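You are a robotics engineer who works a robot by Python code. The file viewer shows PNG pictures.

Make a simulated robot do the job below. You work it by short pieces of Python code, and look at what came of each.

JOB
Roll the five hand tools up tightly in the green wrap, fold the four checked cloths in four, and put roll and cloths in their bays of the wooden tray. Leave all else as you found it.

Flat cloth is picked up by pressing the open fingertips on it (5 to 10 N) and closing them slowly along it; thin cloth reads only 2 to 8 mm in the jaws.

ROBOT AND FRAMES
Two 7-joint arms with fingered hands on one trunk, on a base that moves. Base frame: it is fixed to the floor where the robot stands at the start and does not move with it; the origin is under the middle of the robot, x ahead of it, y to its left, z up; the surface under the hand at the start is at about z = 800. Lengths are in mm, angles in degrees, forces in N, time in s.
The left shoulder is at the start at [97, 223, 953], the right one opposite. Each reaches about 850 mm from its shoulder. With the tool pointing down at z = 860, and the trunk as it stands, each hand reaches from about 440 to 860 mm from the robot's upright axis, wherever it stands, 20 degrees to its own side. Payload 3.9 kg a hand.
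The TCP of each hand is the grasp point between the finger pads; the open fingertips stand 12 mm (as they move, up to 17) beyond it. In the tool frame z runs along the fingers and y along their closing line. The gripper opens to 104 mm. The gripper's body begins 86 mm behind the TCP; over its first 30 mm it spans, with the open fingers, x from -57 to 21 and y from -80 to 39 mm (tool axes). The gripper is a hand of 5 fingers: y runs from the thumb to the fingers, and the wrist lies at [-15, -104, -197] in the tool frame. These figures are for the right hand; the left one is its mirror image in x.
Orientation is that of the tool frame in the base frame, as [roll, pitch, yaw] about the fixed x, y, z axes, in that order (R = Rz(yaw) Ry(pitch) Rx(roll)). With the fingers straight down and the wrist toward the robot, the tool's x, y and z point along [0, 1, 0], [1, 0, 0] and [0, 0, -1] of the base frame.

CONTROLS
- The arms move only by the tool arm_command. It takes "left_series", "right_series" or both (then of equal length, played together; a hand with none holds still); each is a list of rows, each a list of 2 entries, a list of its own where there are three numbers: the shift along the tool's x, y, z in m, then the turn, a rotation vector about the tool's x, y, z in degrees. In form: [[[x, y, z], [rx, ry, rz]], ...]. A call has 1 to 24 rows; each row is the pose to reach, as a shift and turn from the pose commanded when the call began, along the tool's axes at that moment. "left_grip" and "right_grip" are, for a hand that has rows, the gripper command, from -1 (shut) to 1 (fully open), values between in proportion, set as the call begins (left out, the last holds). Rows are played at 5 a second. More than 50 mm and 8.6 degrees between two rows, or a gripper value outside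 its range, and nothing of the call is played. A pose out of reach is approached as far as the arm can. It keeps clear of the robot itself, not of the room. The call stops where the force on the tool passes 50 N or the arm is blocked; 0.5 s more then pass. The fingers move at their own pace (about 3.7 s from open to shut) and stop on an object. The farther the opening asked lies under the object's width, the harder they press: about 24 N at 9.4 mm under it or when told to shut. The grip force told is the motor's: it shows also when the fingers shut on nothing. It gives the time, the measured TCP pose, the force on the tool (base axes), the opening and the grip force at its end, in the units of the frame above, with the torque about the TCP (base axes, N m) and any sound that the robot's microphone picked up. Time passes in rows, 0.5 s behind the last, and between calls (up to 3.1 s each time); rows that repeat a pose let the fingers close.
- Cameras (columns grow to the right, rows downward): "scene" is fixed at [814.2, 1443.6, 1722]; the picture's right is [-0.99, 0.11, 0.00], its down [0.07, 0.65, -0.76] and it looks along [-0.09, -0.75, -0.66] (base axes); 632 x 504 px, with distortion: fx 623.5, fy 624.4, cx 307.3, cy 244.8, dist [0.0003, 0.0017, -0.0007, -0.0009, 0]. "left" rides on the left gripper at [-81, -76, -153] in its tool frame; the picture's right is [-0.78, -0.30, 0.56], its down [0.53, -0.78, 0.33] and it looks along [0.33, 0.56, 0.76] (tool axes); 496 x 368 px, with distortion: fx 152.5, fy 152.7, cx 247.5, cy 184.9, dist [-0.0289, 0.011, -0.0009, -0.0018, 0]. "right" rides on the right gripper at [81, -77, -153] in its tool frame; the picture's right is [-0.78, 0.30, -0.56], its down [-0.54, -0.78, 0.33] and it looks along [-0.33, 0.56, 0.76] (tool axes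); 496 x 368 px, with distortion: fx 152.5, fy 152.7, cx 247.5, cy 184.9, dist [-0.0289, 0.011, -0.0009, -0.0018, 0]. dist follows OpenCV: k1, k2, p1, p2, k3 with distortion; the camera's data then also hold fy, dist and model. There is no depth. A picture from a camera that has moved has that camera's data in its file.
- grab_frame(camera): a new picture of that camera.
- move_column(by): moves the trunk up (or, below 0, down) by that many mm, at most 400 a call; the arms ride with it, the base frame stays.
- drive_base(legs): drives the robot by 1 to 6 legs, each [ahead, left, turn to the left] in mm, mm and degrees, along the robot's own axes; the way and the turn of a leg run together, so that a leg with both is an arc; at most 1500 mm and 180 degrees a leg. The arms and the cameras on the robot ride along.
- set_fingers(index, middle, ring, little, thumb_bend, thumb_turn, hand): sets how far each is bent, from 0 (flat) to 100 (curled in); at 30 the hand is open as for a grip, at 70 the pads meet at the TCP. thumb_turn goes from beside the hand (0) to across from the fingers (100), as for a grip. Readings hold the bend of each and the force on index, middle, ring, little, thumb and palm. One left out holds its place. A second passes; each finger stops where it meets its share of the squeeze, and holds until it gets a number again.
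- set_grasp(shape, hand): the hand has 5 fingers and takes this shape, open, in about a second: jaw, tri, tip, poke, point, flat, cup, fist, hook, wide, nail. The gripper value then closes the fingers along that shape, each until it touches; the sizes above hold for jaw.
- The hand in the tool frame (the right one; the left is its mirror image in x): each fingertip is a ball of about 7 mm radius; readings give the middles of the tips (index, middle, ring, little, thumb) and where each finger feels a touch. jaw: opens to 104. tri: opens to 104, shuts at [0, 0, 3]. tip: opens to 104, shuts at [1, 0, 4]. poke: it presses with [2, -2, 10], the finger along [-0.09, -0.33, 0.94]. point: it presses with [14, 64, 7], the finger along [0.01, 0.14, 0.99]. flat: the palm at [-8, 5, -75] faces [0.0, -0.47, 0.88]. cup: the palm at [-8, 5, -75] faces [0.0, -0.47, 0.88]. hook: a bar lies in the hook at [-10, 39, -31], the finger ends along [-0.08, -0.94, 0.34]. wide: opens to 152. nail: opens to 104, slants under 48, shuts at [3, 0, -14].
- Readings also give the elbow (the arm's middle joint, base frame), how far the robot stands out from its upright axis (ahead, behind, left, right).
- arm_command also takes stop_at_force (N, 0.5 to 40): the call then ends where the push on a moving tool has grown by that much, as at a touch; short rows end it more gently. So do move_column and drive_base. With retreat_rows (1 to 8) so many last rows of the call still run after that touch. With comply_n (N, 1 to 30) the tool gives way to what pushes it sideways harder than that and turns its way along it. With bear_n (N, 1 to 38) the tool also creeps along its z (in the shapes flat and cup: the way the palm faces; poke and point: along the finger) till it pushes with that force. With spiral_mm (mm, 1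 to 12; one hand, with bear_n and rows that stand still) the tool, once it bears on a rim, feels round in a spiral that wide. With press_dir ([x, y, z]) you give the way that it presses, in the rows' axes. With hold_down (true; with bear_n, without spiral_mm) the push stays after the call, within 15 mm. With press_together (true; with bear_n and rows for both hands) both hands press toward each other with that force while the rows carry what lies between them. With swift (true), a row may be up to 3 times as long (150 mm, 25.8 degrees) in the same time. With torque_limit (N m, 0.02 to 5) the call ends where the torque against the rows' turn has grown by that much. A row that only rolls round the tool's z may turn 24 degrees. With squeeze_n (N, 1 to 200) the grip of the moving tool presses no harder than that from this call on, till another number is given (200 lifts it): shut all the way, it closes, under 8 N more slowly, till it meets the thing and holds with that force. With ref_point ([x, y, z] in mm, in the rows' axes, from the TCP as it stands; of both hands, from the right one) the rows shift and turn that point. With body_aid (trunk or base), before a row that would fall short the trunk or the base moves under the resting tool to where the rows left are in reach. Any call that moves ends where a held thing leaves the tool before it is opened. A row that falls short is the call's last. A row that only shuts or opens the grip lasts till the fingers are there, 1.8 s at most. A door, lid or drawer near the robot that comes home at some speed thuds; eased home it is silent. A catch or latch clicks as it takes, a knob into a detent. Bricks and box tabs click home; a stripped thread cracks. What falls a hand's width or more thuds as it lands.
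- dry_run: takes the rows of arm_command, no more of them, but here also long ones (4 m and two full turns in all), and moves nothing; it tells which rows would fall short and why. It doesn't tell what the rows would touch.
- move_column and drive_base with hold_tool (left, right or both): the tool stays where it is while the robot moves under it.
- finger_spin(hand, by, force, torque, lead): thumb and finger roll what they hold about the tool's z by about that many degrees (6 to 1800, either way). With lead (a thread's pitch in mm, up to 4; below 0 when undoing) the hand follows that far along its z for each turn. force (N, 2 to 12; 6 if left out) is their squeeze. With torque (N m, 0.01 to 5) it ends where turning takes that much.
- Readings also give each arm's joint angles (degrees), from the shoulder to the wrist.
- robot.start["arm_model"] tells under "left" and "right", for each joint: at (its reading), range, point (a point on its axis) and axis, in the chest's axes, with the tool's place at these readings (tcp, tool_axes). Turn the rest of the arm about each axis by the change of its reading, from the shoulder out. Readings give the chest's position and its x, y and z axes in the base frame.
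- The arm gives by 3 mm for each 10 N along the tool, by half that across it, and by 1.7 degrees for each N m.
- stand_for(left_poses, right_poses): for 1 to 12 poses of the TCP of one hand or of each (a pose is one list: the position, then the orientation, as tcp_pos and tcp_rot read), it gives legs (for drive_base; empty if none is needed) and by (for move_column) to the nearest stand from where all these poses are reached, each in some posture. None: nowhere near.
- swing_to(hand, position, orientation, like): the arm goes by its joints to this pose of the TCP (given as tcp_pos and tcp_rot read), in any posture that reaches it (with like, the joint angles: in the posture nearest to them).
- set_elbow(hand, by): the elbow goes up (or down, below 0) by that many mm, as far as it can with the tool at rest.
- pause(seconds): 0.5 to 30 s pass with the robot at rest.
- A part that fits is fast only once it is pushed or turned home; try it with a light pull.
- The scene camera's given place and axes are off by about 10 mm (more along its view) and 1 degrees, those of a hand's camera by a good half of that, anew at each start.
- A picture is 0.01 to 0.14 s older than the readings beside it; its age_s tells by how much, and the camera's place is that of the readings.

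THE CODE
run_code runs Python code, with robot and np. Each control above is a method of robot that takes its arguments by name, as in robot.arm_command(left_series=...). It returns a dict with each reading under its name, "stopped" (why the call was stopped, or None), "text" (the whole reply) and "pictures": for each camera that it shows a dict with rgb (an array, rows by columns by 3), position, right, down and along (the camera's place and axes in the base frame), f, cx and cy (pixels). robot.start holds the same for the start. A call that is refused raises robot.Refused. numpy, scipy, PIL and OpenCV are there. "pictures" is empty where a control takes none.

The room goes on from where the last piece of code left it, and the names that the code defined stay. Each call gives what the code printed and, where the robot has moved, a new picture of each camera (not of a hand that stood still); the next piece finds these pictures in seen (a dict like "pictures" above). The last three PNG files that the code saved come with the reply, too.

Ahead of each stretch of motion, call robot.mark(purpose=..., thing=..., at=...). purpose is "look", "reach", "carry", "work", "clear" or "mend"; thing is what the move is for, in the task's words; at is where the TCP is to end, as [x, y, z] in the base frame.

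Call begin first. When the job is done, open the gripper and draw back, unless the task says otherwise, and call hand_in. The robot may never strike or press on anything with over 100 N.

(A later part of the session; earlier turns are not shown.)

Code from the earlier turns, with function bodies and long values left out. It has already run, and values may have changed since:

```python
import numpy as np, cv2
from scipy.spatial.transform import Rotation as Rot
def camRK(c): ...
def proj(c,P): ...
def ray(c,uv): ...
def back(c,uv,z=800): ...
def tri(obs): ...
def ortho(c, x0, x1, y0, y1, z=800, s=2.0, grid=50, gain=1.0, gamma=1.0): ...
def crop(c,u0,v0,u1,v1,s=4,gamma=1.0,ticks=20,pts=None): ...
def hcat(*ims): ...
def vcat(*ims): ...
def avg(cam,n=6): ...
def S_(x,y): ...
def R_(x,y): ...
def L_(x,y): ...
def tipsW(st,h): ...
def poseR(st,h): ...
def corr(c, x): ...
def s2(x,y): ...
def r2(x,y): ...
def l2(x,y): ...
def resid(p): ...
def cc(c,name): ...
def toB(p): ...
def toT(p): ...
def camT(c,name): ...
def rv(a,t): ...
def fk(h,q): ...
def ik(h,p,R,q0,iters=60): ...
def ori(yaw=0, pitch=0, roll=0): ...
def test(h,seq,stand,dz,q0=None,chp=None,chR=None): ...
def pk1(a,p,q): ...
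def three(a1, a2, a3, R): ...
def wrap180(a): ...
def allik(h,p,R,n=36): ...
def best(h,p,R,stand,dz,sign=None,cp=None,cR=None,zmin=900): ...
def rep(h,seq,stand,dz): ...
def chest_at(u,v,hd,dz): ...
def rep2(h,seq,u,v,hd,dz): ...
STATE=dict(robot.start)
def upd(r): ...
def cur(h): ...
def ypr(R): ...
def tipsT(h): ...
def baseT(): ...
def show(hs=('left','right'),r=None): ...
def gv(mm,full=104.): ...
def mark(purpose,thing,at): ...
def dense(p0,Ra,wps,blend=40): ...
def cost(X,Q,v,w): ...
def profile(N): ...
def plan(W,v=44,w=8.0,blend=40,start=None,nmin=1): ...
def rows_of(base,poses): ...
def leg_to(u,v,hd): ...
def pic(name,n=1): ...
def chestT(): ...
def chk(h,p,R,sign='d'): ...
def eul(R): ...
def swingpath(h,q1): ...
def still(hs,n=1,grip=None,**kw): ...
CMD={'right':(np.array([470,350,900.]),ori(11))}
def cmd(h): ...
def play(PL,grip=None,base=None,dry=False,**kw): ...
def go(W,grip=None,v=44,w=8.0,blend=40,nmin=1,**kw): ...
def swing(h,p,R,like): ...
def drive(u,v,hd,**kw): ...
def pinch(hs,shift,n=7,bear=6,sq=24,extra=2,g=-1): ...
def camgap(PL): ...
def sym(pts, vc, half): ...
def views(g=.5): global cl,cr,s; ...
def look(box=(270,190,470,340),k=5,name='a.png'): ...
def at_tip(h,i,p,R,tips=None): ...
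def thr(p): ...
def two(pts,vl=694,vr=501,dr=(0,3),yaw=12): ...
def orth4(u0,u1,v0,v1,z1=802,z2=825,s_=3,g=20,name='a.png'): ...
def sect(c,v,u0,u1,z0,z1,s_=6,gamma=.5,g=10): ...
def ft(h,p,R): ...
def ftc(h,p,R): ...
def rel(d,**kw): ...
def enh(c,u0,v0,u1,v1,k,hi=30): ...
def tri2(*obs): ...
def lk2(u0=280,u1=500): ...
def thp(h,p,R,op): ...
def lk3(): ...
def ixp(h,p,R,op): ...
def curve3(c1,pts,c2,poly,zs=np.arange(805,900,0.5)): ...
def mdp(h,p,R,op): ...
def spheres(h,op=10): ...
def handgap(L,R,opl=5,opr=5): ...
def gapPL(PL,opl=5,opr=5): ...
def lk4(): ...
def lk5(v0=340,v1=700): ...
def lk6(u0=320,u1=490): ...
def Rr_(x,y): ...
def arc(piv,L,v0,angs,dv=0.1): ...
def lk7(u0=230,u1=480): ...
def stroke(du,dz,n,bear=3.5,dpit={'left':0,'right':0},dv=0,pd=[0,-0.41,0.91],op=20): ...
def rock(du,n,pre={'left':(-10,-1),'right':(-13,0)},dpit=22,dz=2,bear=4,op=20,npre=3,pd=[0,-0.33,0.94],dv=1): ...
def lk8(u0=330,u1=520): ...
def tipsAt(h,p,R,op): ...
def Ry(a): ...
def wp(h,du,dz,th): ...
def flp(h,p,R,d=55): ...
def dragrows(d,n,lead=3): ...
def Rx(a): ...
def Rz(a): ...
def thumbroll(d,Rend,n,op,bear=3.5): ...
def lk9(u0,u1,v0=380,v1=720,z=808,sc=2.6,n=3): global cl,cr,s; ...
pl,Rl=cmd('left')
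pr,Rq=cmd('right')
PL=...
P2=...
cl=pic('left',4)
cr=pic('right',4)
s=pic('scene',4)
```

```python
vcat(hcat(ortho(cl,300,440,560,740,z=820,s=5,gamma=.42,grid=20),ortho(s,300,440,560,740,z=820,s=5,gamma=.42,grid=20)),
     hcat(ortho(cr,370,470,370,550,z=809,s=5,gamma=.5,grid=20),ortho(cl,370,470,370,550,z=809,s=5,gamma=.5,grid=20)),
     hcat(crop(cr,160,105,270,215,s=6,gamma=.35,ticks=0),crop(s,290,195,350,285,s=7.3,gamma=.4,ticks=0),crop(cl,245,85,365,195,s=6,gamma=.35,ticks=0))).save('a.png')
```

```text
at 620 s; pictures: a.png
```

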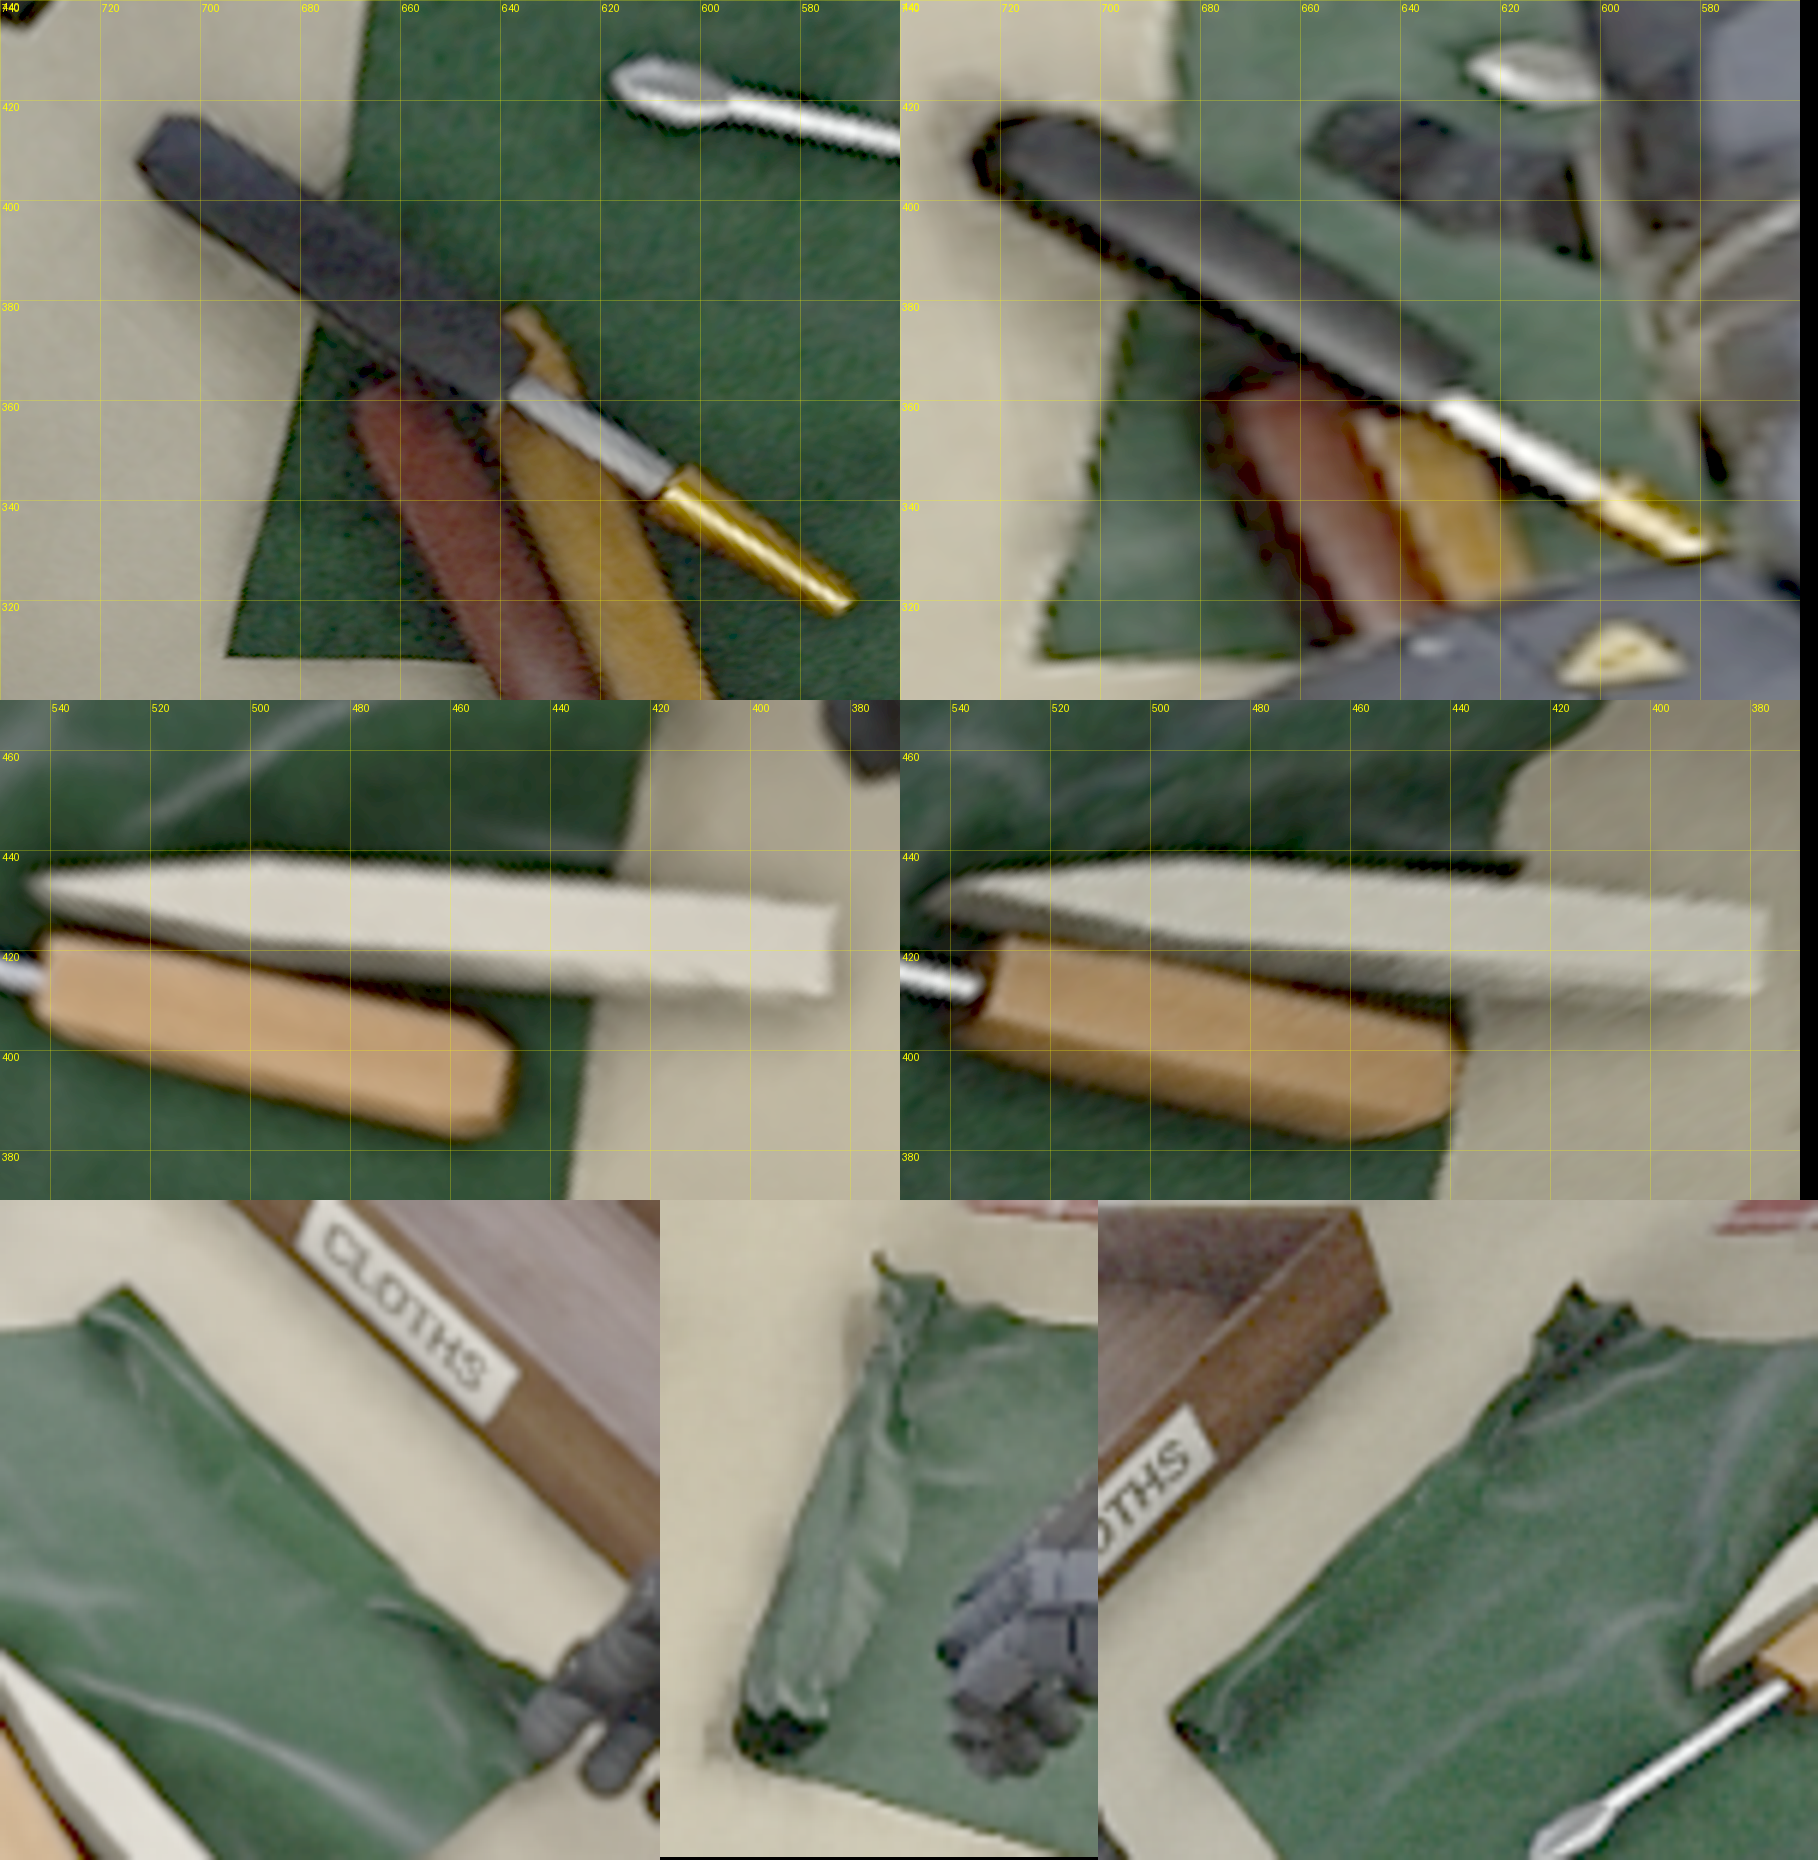

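```python
CO=np.array([294,568,0.]); CA=np.array([.989,-.148,0]); CB=np.array([.148,.989,0])
def cpt(s_,t,z): return CO+CA*s_+CB*t+np.array([0,0,z])
mark('mend','black tool and white tool',(386.6,672,822))
RL=ori(-34,-1,-15); RR=ori(-4.6,-1,5)
pL=np.array([386.6,672,823.]); pR=np.array([422,409,813.5])
W={'left':[(pL+np.array([6,8,38]),RL),(pL,RL)],'right':[(pR+np.array([3,-2,42]),RR),(pR,RR)]}
PL=plan(W,v=17,w=6,blend=18,start={h:cmd(h) for h in W})
print(len(PL['left']),gapPL(PL,40,40)); print(tipsAt('left',pL,RL,39))
r=play(PL,dry=True)
if 'every row is in reach' in r['text']:
    r=play(PL); print(tipsT('left'),tipsT('right'))
    views()
    hcat(crop(cl,180,140,400,330,s=4,gamma=.42,ticks=0),crop(cr,110,120,330,310,s=4,gamma=.45,ticks=0)).save('a.png')
```

```text
9 (np.float64(164.0), 34, 34)
[[405.7 651.2 822.1]
 [414.9 664.5 816.8]
 [425.5 678.4 816.3]
 [433.6 696.3 830.7]
 [363.5 686.9 820.6]]
dry 9 every row is in reach
left fingertips at the last pose, as now bent (base frame): [[587.0, 494.0, 821.0], [600.0, 504.0, 817.0], [614.0, 514.0, 817.0], [628.0, 523.0, 824.0], [558.0, 541.0, 820.0]]
right fingertips at the last pose, as now bent (base frame): [[555.0, 254.0, 810.0], [548.0, 239.0, 809.0], [542.0, 222.0, 812.0], [538.0, 207.0, 822.0], [502.0, 270.0, 810.0]]
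left T [386.6 672.4 823.6] ypr [-34.2  -0.8 -15. ] F [-0.   0.1  0.2] gap 39.5 gf 0.0 ff [0.0, 0.0, 0.1, 0.0, 0.0, 0.0] q [ 47.  36. -46. 108.  57. -69.  22.]
right T [421.4 409.  813.7] ypr [-4.5 -1.1  5.2] F [-0.2 -0.5 -0.1] gap 39.2 gf 0.0 ff [0.1, 0.0, 0.1, 0.0, 0.0, 0.1] q [ 102.   48. -120.  114.   41.  -55.   94.]
[[405.6 650.9 821.3]
 [414.9 665.1 817.5]
 [425.7 679.3 817.1]
 [435.  691.7 824.7]
 [363.4 687.2 820.2]] [[448.9 412.5 810.8]
 [447.3 396.9 808.7]
 [447.  379.2 812.2]
 [447.2 362.5 822.4]
 [393.8 412.  810.3]]
at 622 s; pictures: scene, right, left, a.png
```

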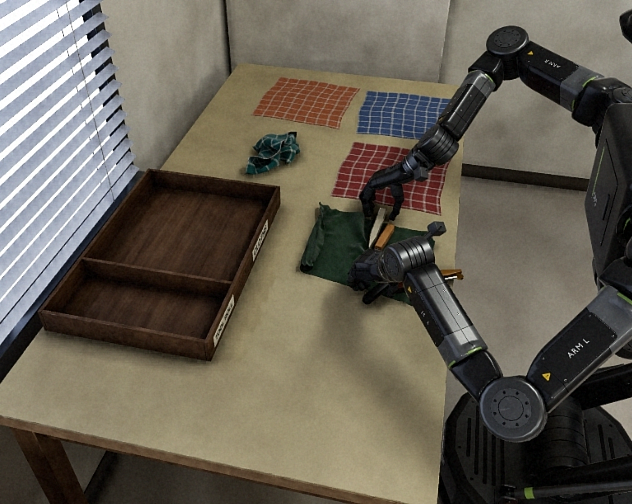

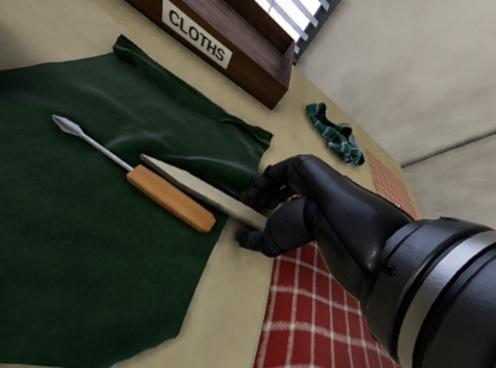

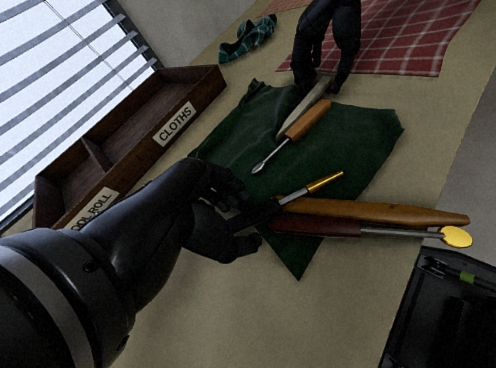

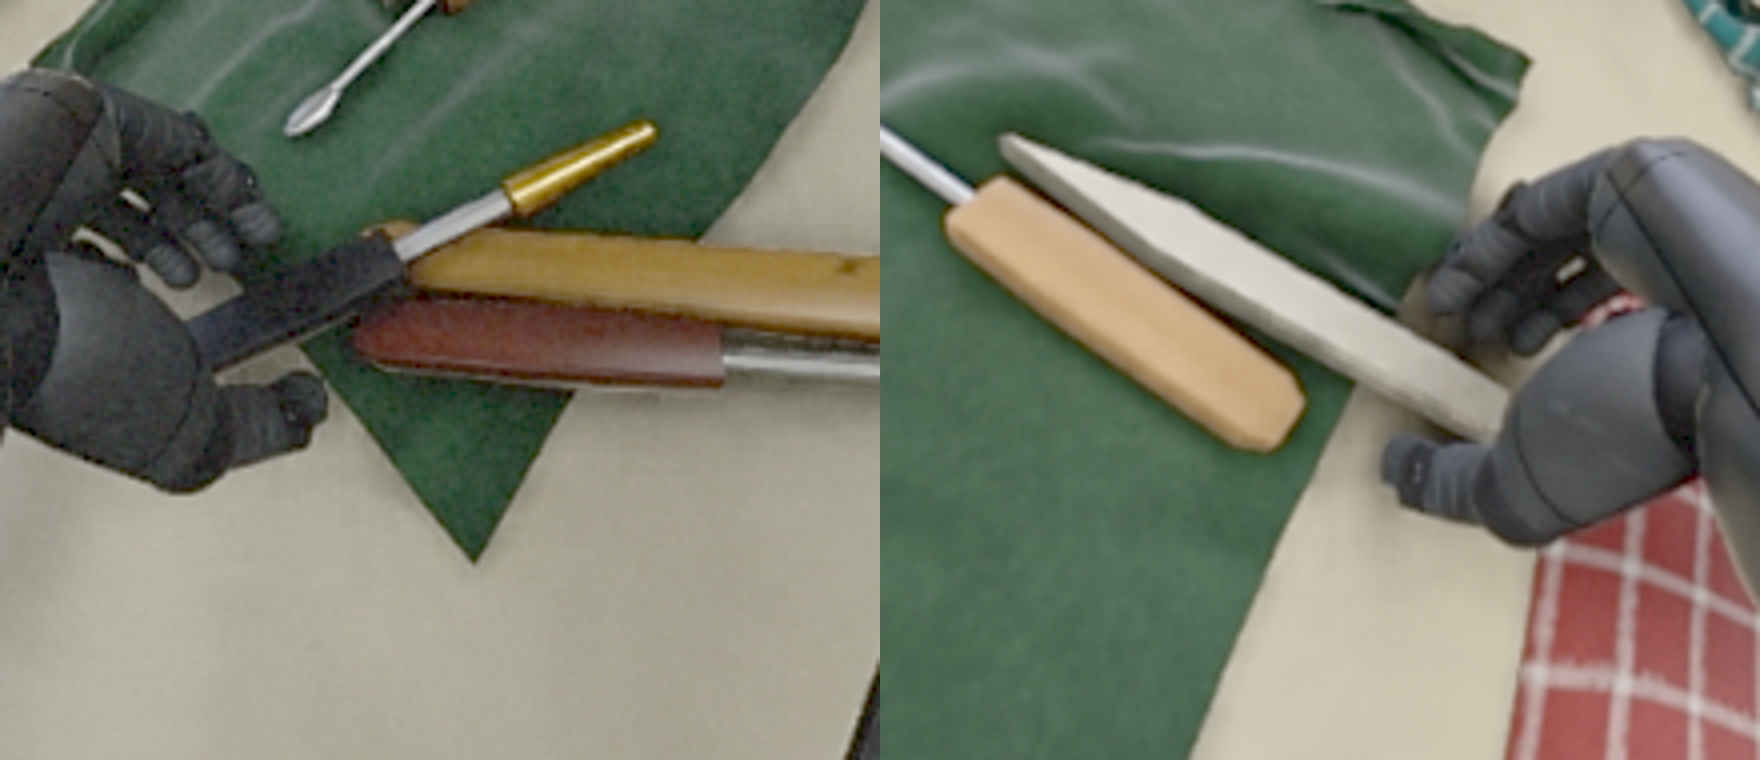

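```python
r=still(['left','right'],5,{'left':-1,'right':-1},squeeze_n=13)
print(STATE['left_fingertips'],STATE['right_fingertips'])
if 10<STATE['left_finger_gap']<26 and 8<STATE['right_finger_gap']<22:
    mark('mend','black tool',cpt(207,34.5,835))
    pl,Rl=cmd('left'); pr,Rq=cmd('right')
    Rb=Rz(25.5)@Rl
    ax=Rb[:,1].copy(); ax[2]=0; ax/=np.linalg.norm(ax)
    Rb=Rot.from_rotvec(ax*np.radians(10)).as_matrix()@Rb
    print(ypr(Rb))
    W={'left':[(pl+np.array([4,-2,30]),Rl),(cpt(175,50,862),Rz(-6)@Rb),(cpt(207,36,836),Rb)],
       'right':[(pr+np.array([4,-3,30]),Rq),(np.array([440,365,885.]),Rz(14)@Rq)]}
    PL=plan(W,v=20,w=6,blend=22,start={h:cmd(h) for h in W}); print(len(PL['left']),gapPL(PL,20,17))
    r=play(PL); print(STATE['left_finger_gap'],STATE['right_finger_gap'])
    lk9(300,590,400,730,z=812,sc=2.6)
```

```text
left T [386.6 672.1 823.8] ypr [-34.2  -0.8 -15. ] F [0.  0.3 0.3] gap 11.9 gf 12.9 ff [6.6, 4.1, 1.0, 0.0, 12.2, 0.0] q [ 47.  36. -46. 108.  57. -69.  22.]
right T [421.4 409.  813.9] ypr [-4.5 -1.2  5.2] F [-0.3 -0.4 -0.1] gap 13.6 gf 12.8 ff [6.9, 3.9, 1.8, 0.0, 12.5, 0.0] q [ 102.   48. -120.  114.   41.  -55.   94.]
[[-6.1, 13.0, 4.0], [10.5, 11.7, 4.0], [26.9, 10.1, -0.2], [42.6, 9.4, -12.1], [-0.3, -14.7, 2.3]] [[5.7, 14.8, 4.1], [-10.3, 12.8, 3.6], [-26.9, 12.3, -0.1], [-43.0, 11.4, -12.0], [0.9, -12.8, 3.2]]
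[-8.7 -1.  -5. ]
11 (np.float64(66.8), 34, 34)
left T [504.3 572.6 836.5] ypr [-8.6 -1.1 -4.8] F [ 0.1  0.1 -0.2] gap 11.2 gf 13.1 ff [7.2, 3.8, 1.3, 0.1, 12.2, 0.1] q [ 61.   8. -56.  82.  26. -79.  47.]
right T [439.3 364.8 885.2] ypr [ 9.1 -0.9  5.2] F [-0.2 -0.6 -0.3] gap 13.3 gf 12.3 ff [6.1, 3.4, 2.2, 0.0, 11.6, 0.0] q [ 114.   57. -122.  110.   64.  -43.   59.]
11.2 13.3
at 628 s; pictures: scene, right, left, a.png
```

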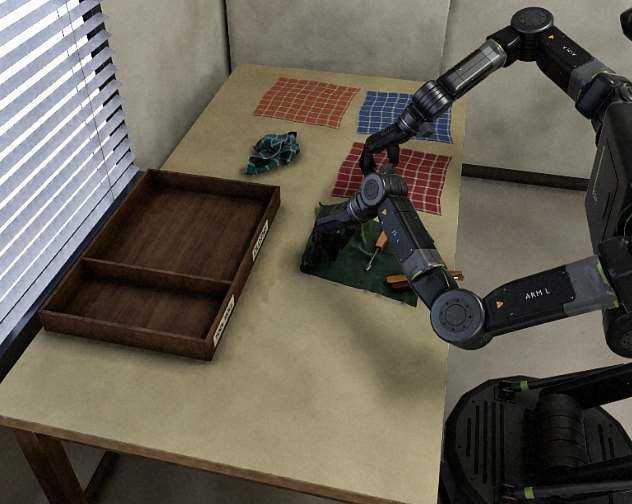

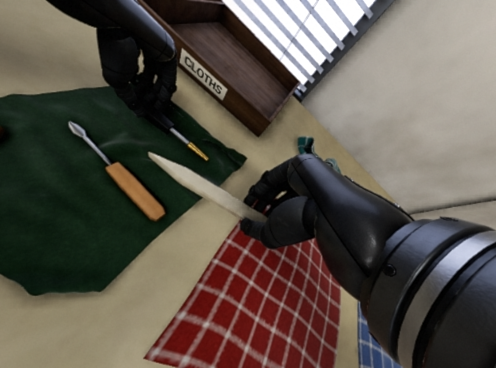

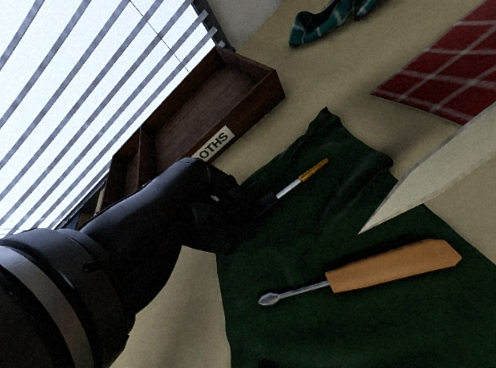

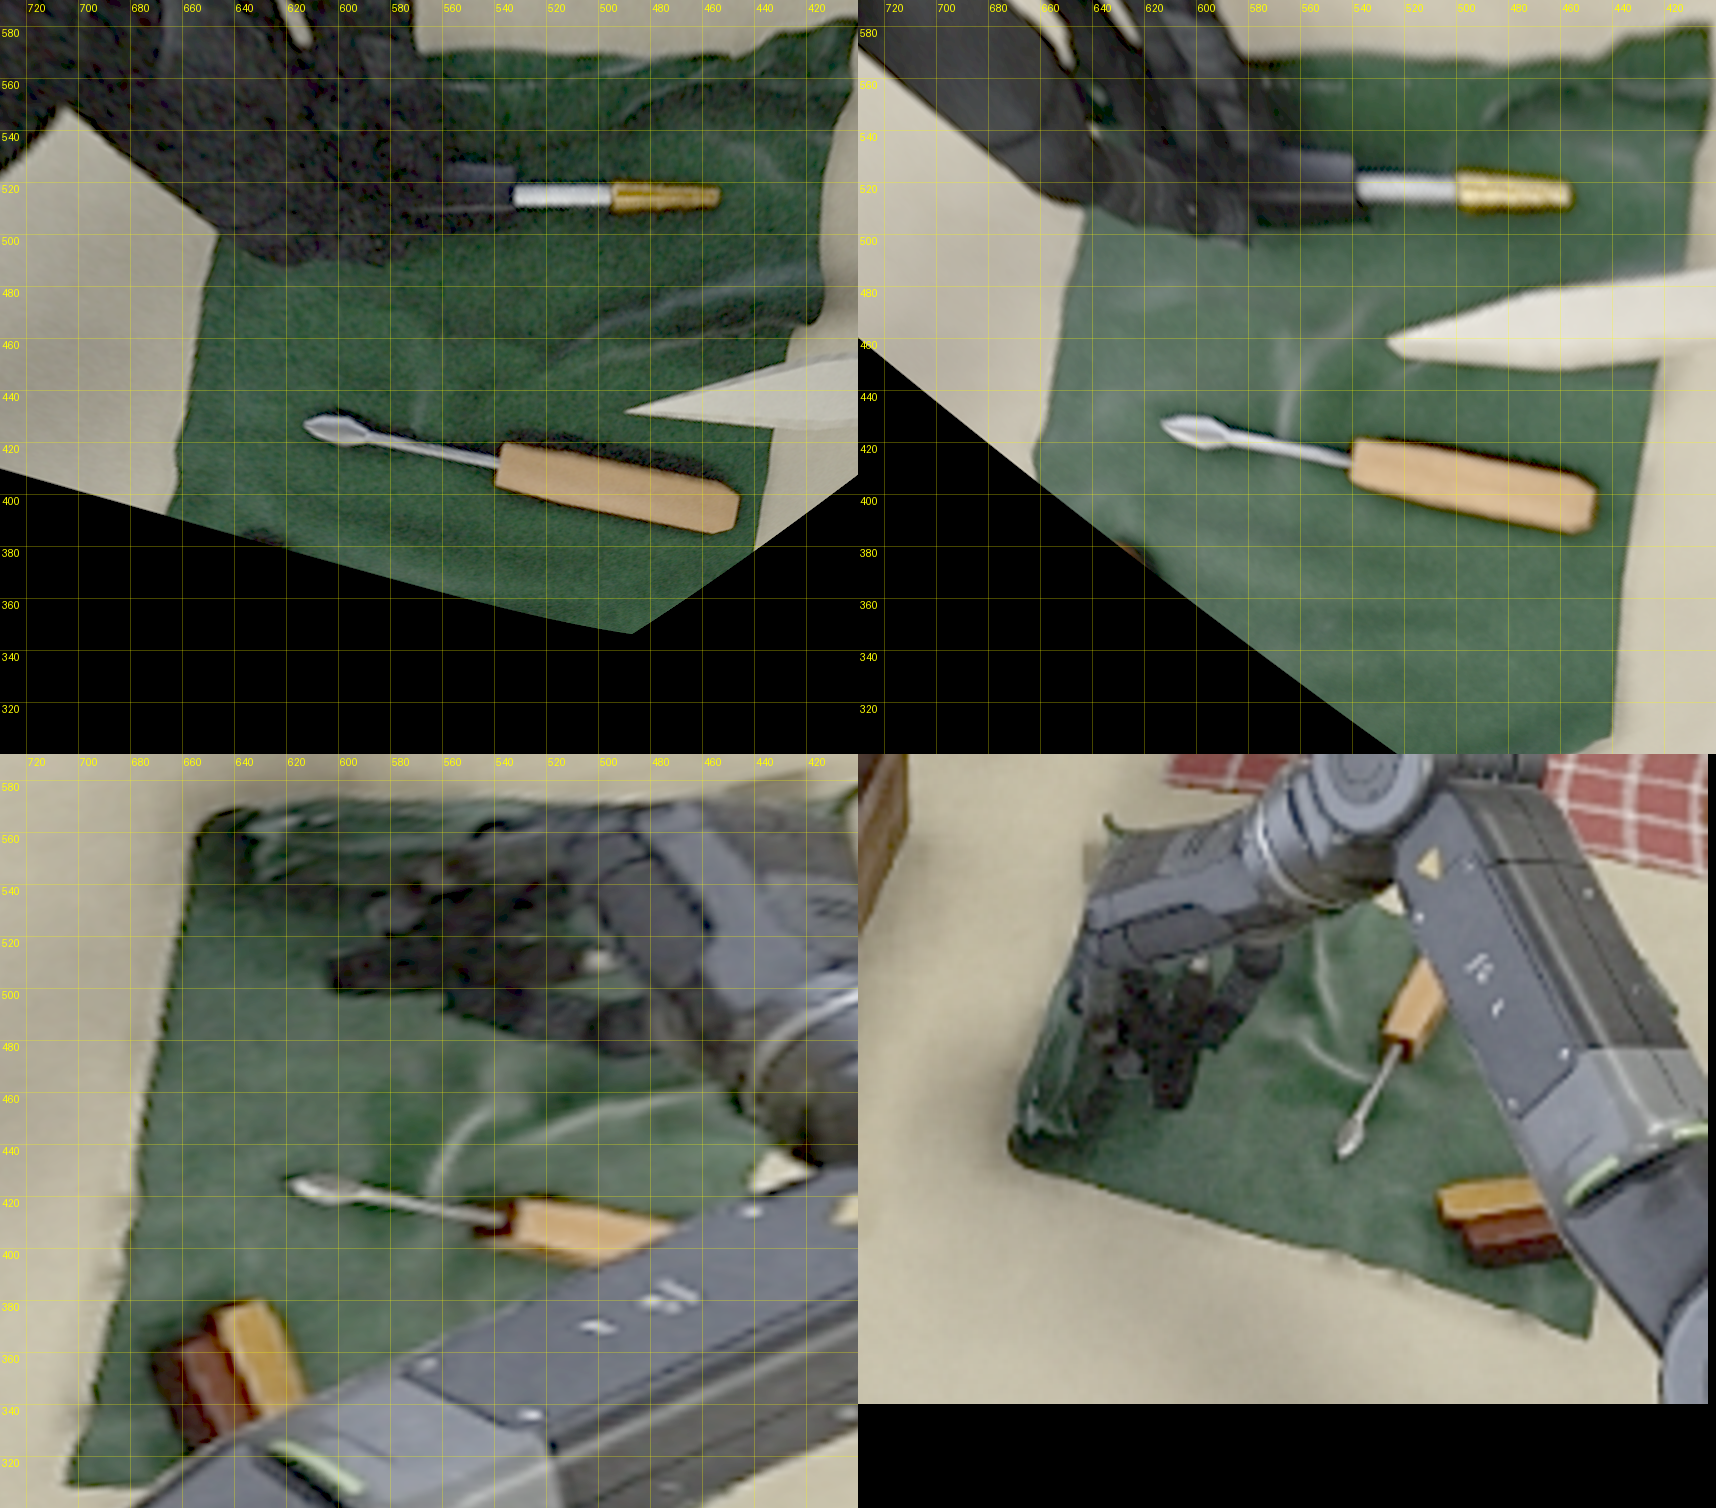

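```python
pl,Rl=cmd('left')
Rb=Rz(-6)@Rl
r=go({'left':[(cpt(205,33,815.5),Rb)]},v=8,stop_at_force=2.5); print(r['stopped'],tipsT('left'))
CMD.pop('left',None)
pl,Rl=cur('left')
# red + wood pair
RP=ori(-62,-1,-5)
pP=np.array([306,620,814.5])
rows=[(pl+np.array([0,0,.3]),Rl)]*2+[(pl+np.array([0,0,6]),Rl)]
P2=plan({'left':[(pl+np.array([-5,2,38]),Rl),(np.array([400,620,880.]),ori(-38,-1,-5)),(pP+np.array([0,0,45]),RP)]},v=26,w=7.5,blend=25,start={'left':rows[-1]})
PL={'left':rows+P2['left']}
print(len(PL['left']),gapPL(PL,60,15))
r=play(PL,dry=True)
if 'every row is in reach' in r['text']:
    r=play(PL,grip={'left':gv(58)}); print(tipsT('left'))
    cl=pic('left',3); cr=pic('right',3); s=pic('scene',3)
    vcat(hcat(ortho(cl,200,400,520,720,z=812,s=4.3,gamma=.45,grid=20),ortho(s,200,400,520,720,z=812,s=4.3,gamma=.45,grid=20)),hcat(ortho(cr,380,590,400,680,z=812,s=3,gamma=.45,grid=20),ortho(s,380,590,400,680,z=812,s=3,gamma=.45,grid=20))).save('a.png')
```

```text
STOPPED: stopped in row 4 (left hand): the force on the tool changed by as much as was asked; the commanded pose now lies on the row's line, as far along as the tool got
left T [502.7 570.3 818.8] ypr [-14.2  -1.   -5. ] F [0.3 0.4 1.5] gap 10.1 gf 12.6 ff [7.3, 4.1, 1.6, 0.0, 12.7, 0.0] q [ 60.   9. -56.  80.  29. -74.  42.]
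stopped in row 4 (left hand): the force on the tool changed by as much as was asked; the commanded pose now lies on the row's line, as far along as the tool got [[513.7 560.9 815.6]
 [515.8 577.4 814.2]
 [518.  594.6 816.8]
 [522.3 610.2 827.3]
 [488.3 572.4 815.2]]
14 (np.float64(80.6), 34, 34)
dry 14 every row is in reach
left fingertips at the last pose, as now bent (base frame): [[478.0, 481.0, 856.0], [494.0, 486.0, 854.0], [511.0, 491.0, 857.0], [527.0, 494.0, 867.0], [478.0, 509.0, 856.0]]
left T [305.2 618.7 859.3] ypr [-61.8  -0.8  -4.9] F [-0.   0.1  0.2] gap 59.1 gf 0.1 ff [0.0, 0.0, 0.0, 0.0, 0.0, 0.1] q [ 52.  32. -52. 119.  62. -77.   9.]
[[316.5 584.2 856.2]
 [331.5 591.8 855. ]
 [346.8 599.6 857.2]
 [361.8 605.8 868.2]
 [287.4 651.1 855.2]]
at 634 s; pictures: scene, left, a.png
```

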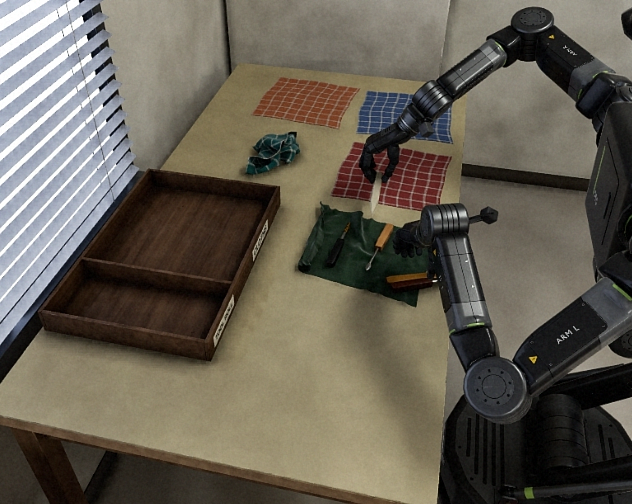

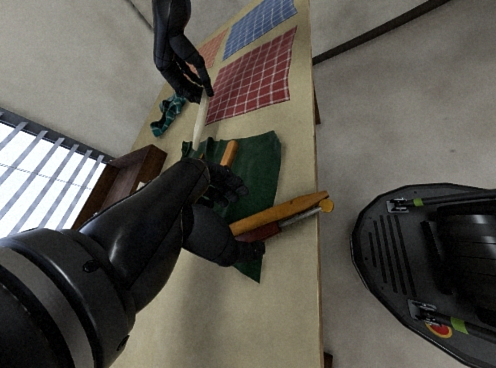

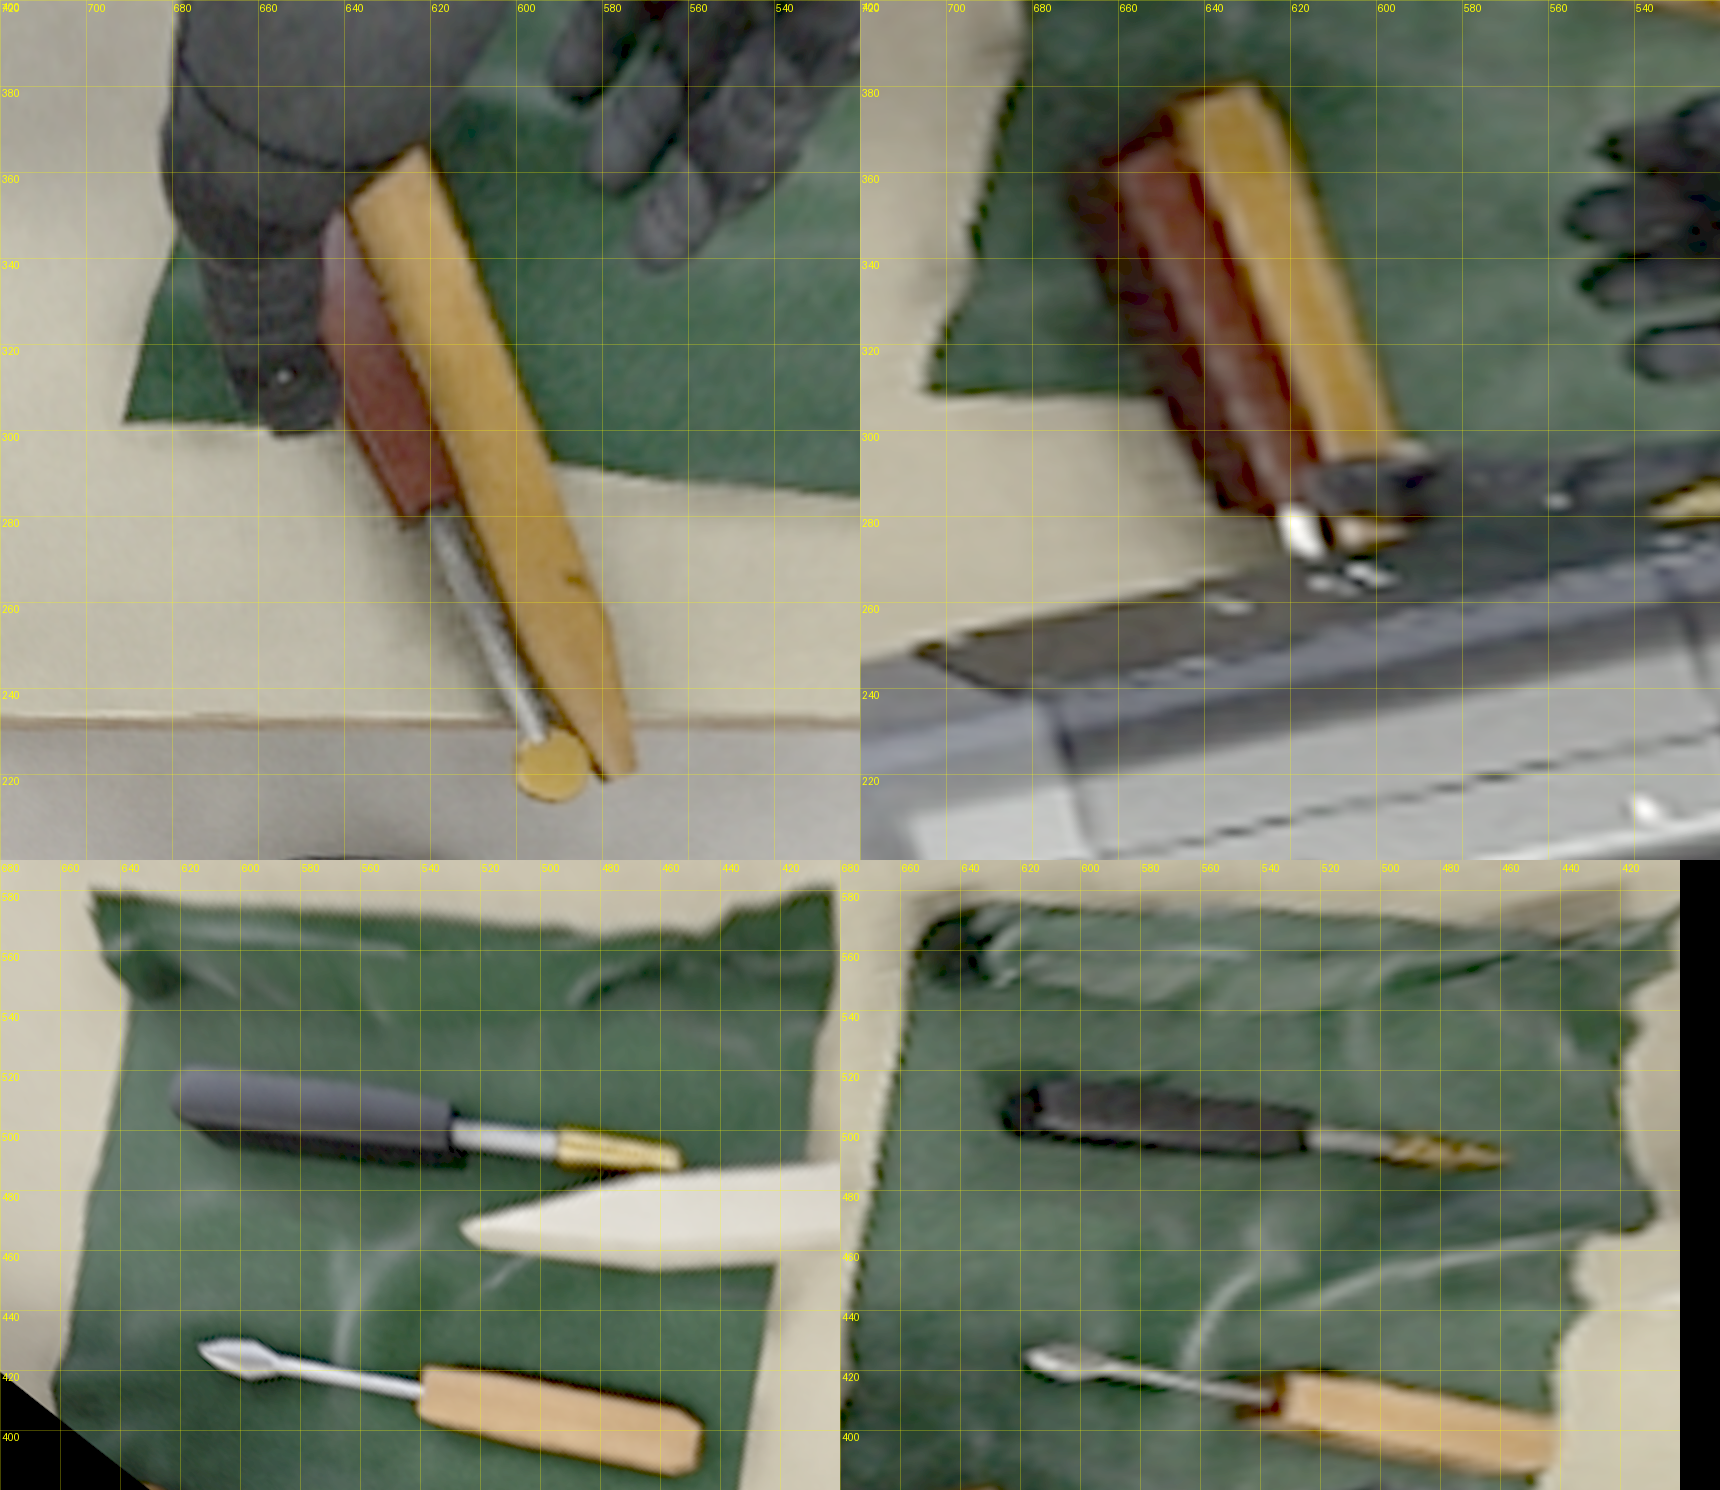

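```python
mark('mend','red tool and wooden tool',(305,617,816))
RP=ori(-68,-1,-5); pP=np.array([305,617,815.8])
r=go({'left':[(pP,RP)]},v=13,stop_at_force=4); print(r['stopped'],tipsT('left'))
if not r['stopped']:
    r=still(['left'],6,{'left':-1},squeeze_n=9); print(STATE['left_fingertips'])
cl=pic('left',3); s=pic('scene',3)
hcat(crop(cl,180,130,400,320,s=4,gamma=.42,ticks=0),crop(s,370,230,460,320,s=8,gamma=.45,ticks=0)).save('a.png')
```

```text
left T [304.2 615.7 815.4] ypr [-67.8  -1.1  -5. ] F [-0.   0.1  0. ] gap 59.1 gf 0.1 ff [0.1, 0.0, 0.0, 0.1, 0.0, 0.0] q [ 48.  32. -55. 115.  63. -71.  -2.]
None [[312.  580.3 812.5]
 [327.6 586.2 811.3]
 [343.6 592.5 813.5]
 [359.2 597.1 824.4]
 [290.  649.8 811.1]]
left T [304.6 615.3 816.8] ypr [-67.8  -1.3  -5. ] F [ 0.3 -0.7  2.6] gap 25.9 gf 9.5 ff [4.4, 2.2, 0.8, 0.0, 6.6, 0.1] q [ 49.  32. -55. 115.  63. -71.  -2.]
[[-6.3, 18.0, 5.2], [11.0, 16.6, 2.9], [27.6, 15.2, -0.2], [42.1, 15.1, -11.3], [-1.0, -23.1, 1.6]]
at 643 s; pictures: scene, left, a.png
```

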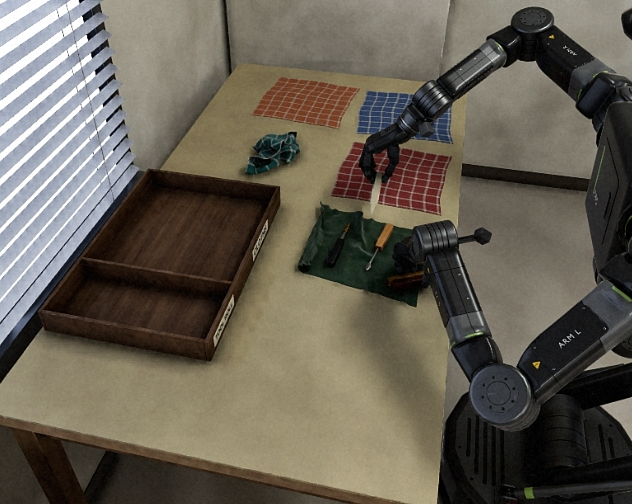

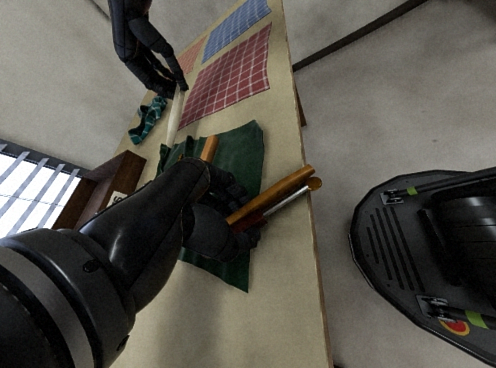

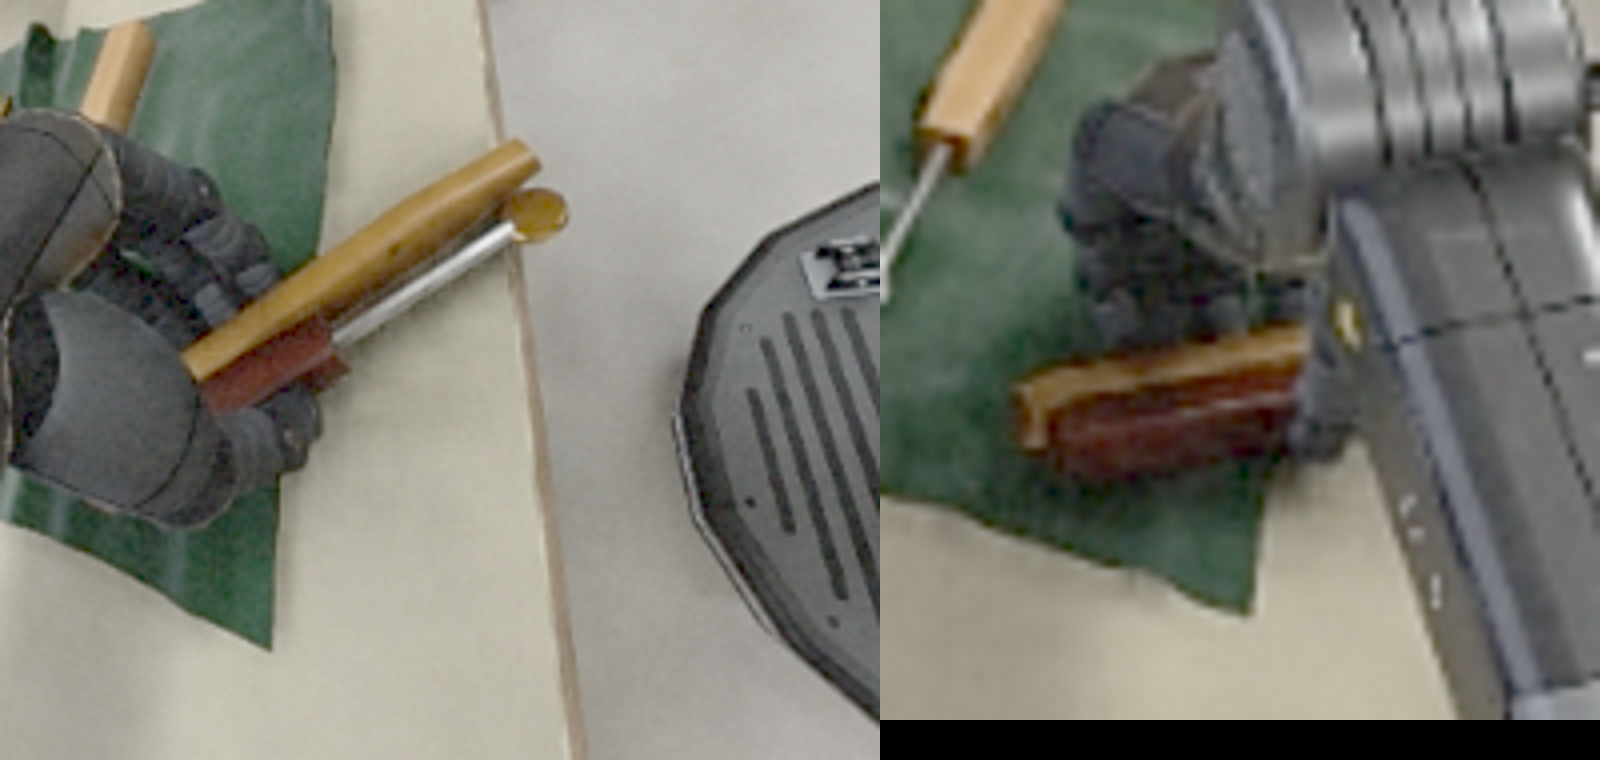

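```python
CMD.pop('left',None)
pl,Rl=cur('left')
Rb=ori(-9,-1,-5)
W={'left':[(pl+np.array([8,2,22]),Rl),(np.array([385,600,858.]),ori(-38,-1,-5)),(cpt(155,17,852),ori(-13,-1,-5)),(cpt(159,15,836),Rb)]}
PL=plan(W,v=20,w=7,blend=22); print(len(PL['left']),gapPL(PL,28,15))
r=play(PL); print(STATE['left_finger_gap'])
lk9(280,590,400,730,z=824,sc=2.5)
```

```text
12 (np.float64(54.6), 34, 34)
left T [453.2 560.2 833.9] ypr [-8.9 -0.7 -4.6] F [-0.2  0.2  0. ] gap 0.0 gf 2.7 ff [0.0, 0.0, 0.0, 0.1, 0.1, 0.0] q [ 56.   9. -56.  92.  22. -86.  52.]
0.0
at 648 s; pictures: scene, left, a.png
```

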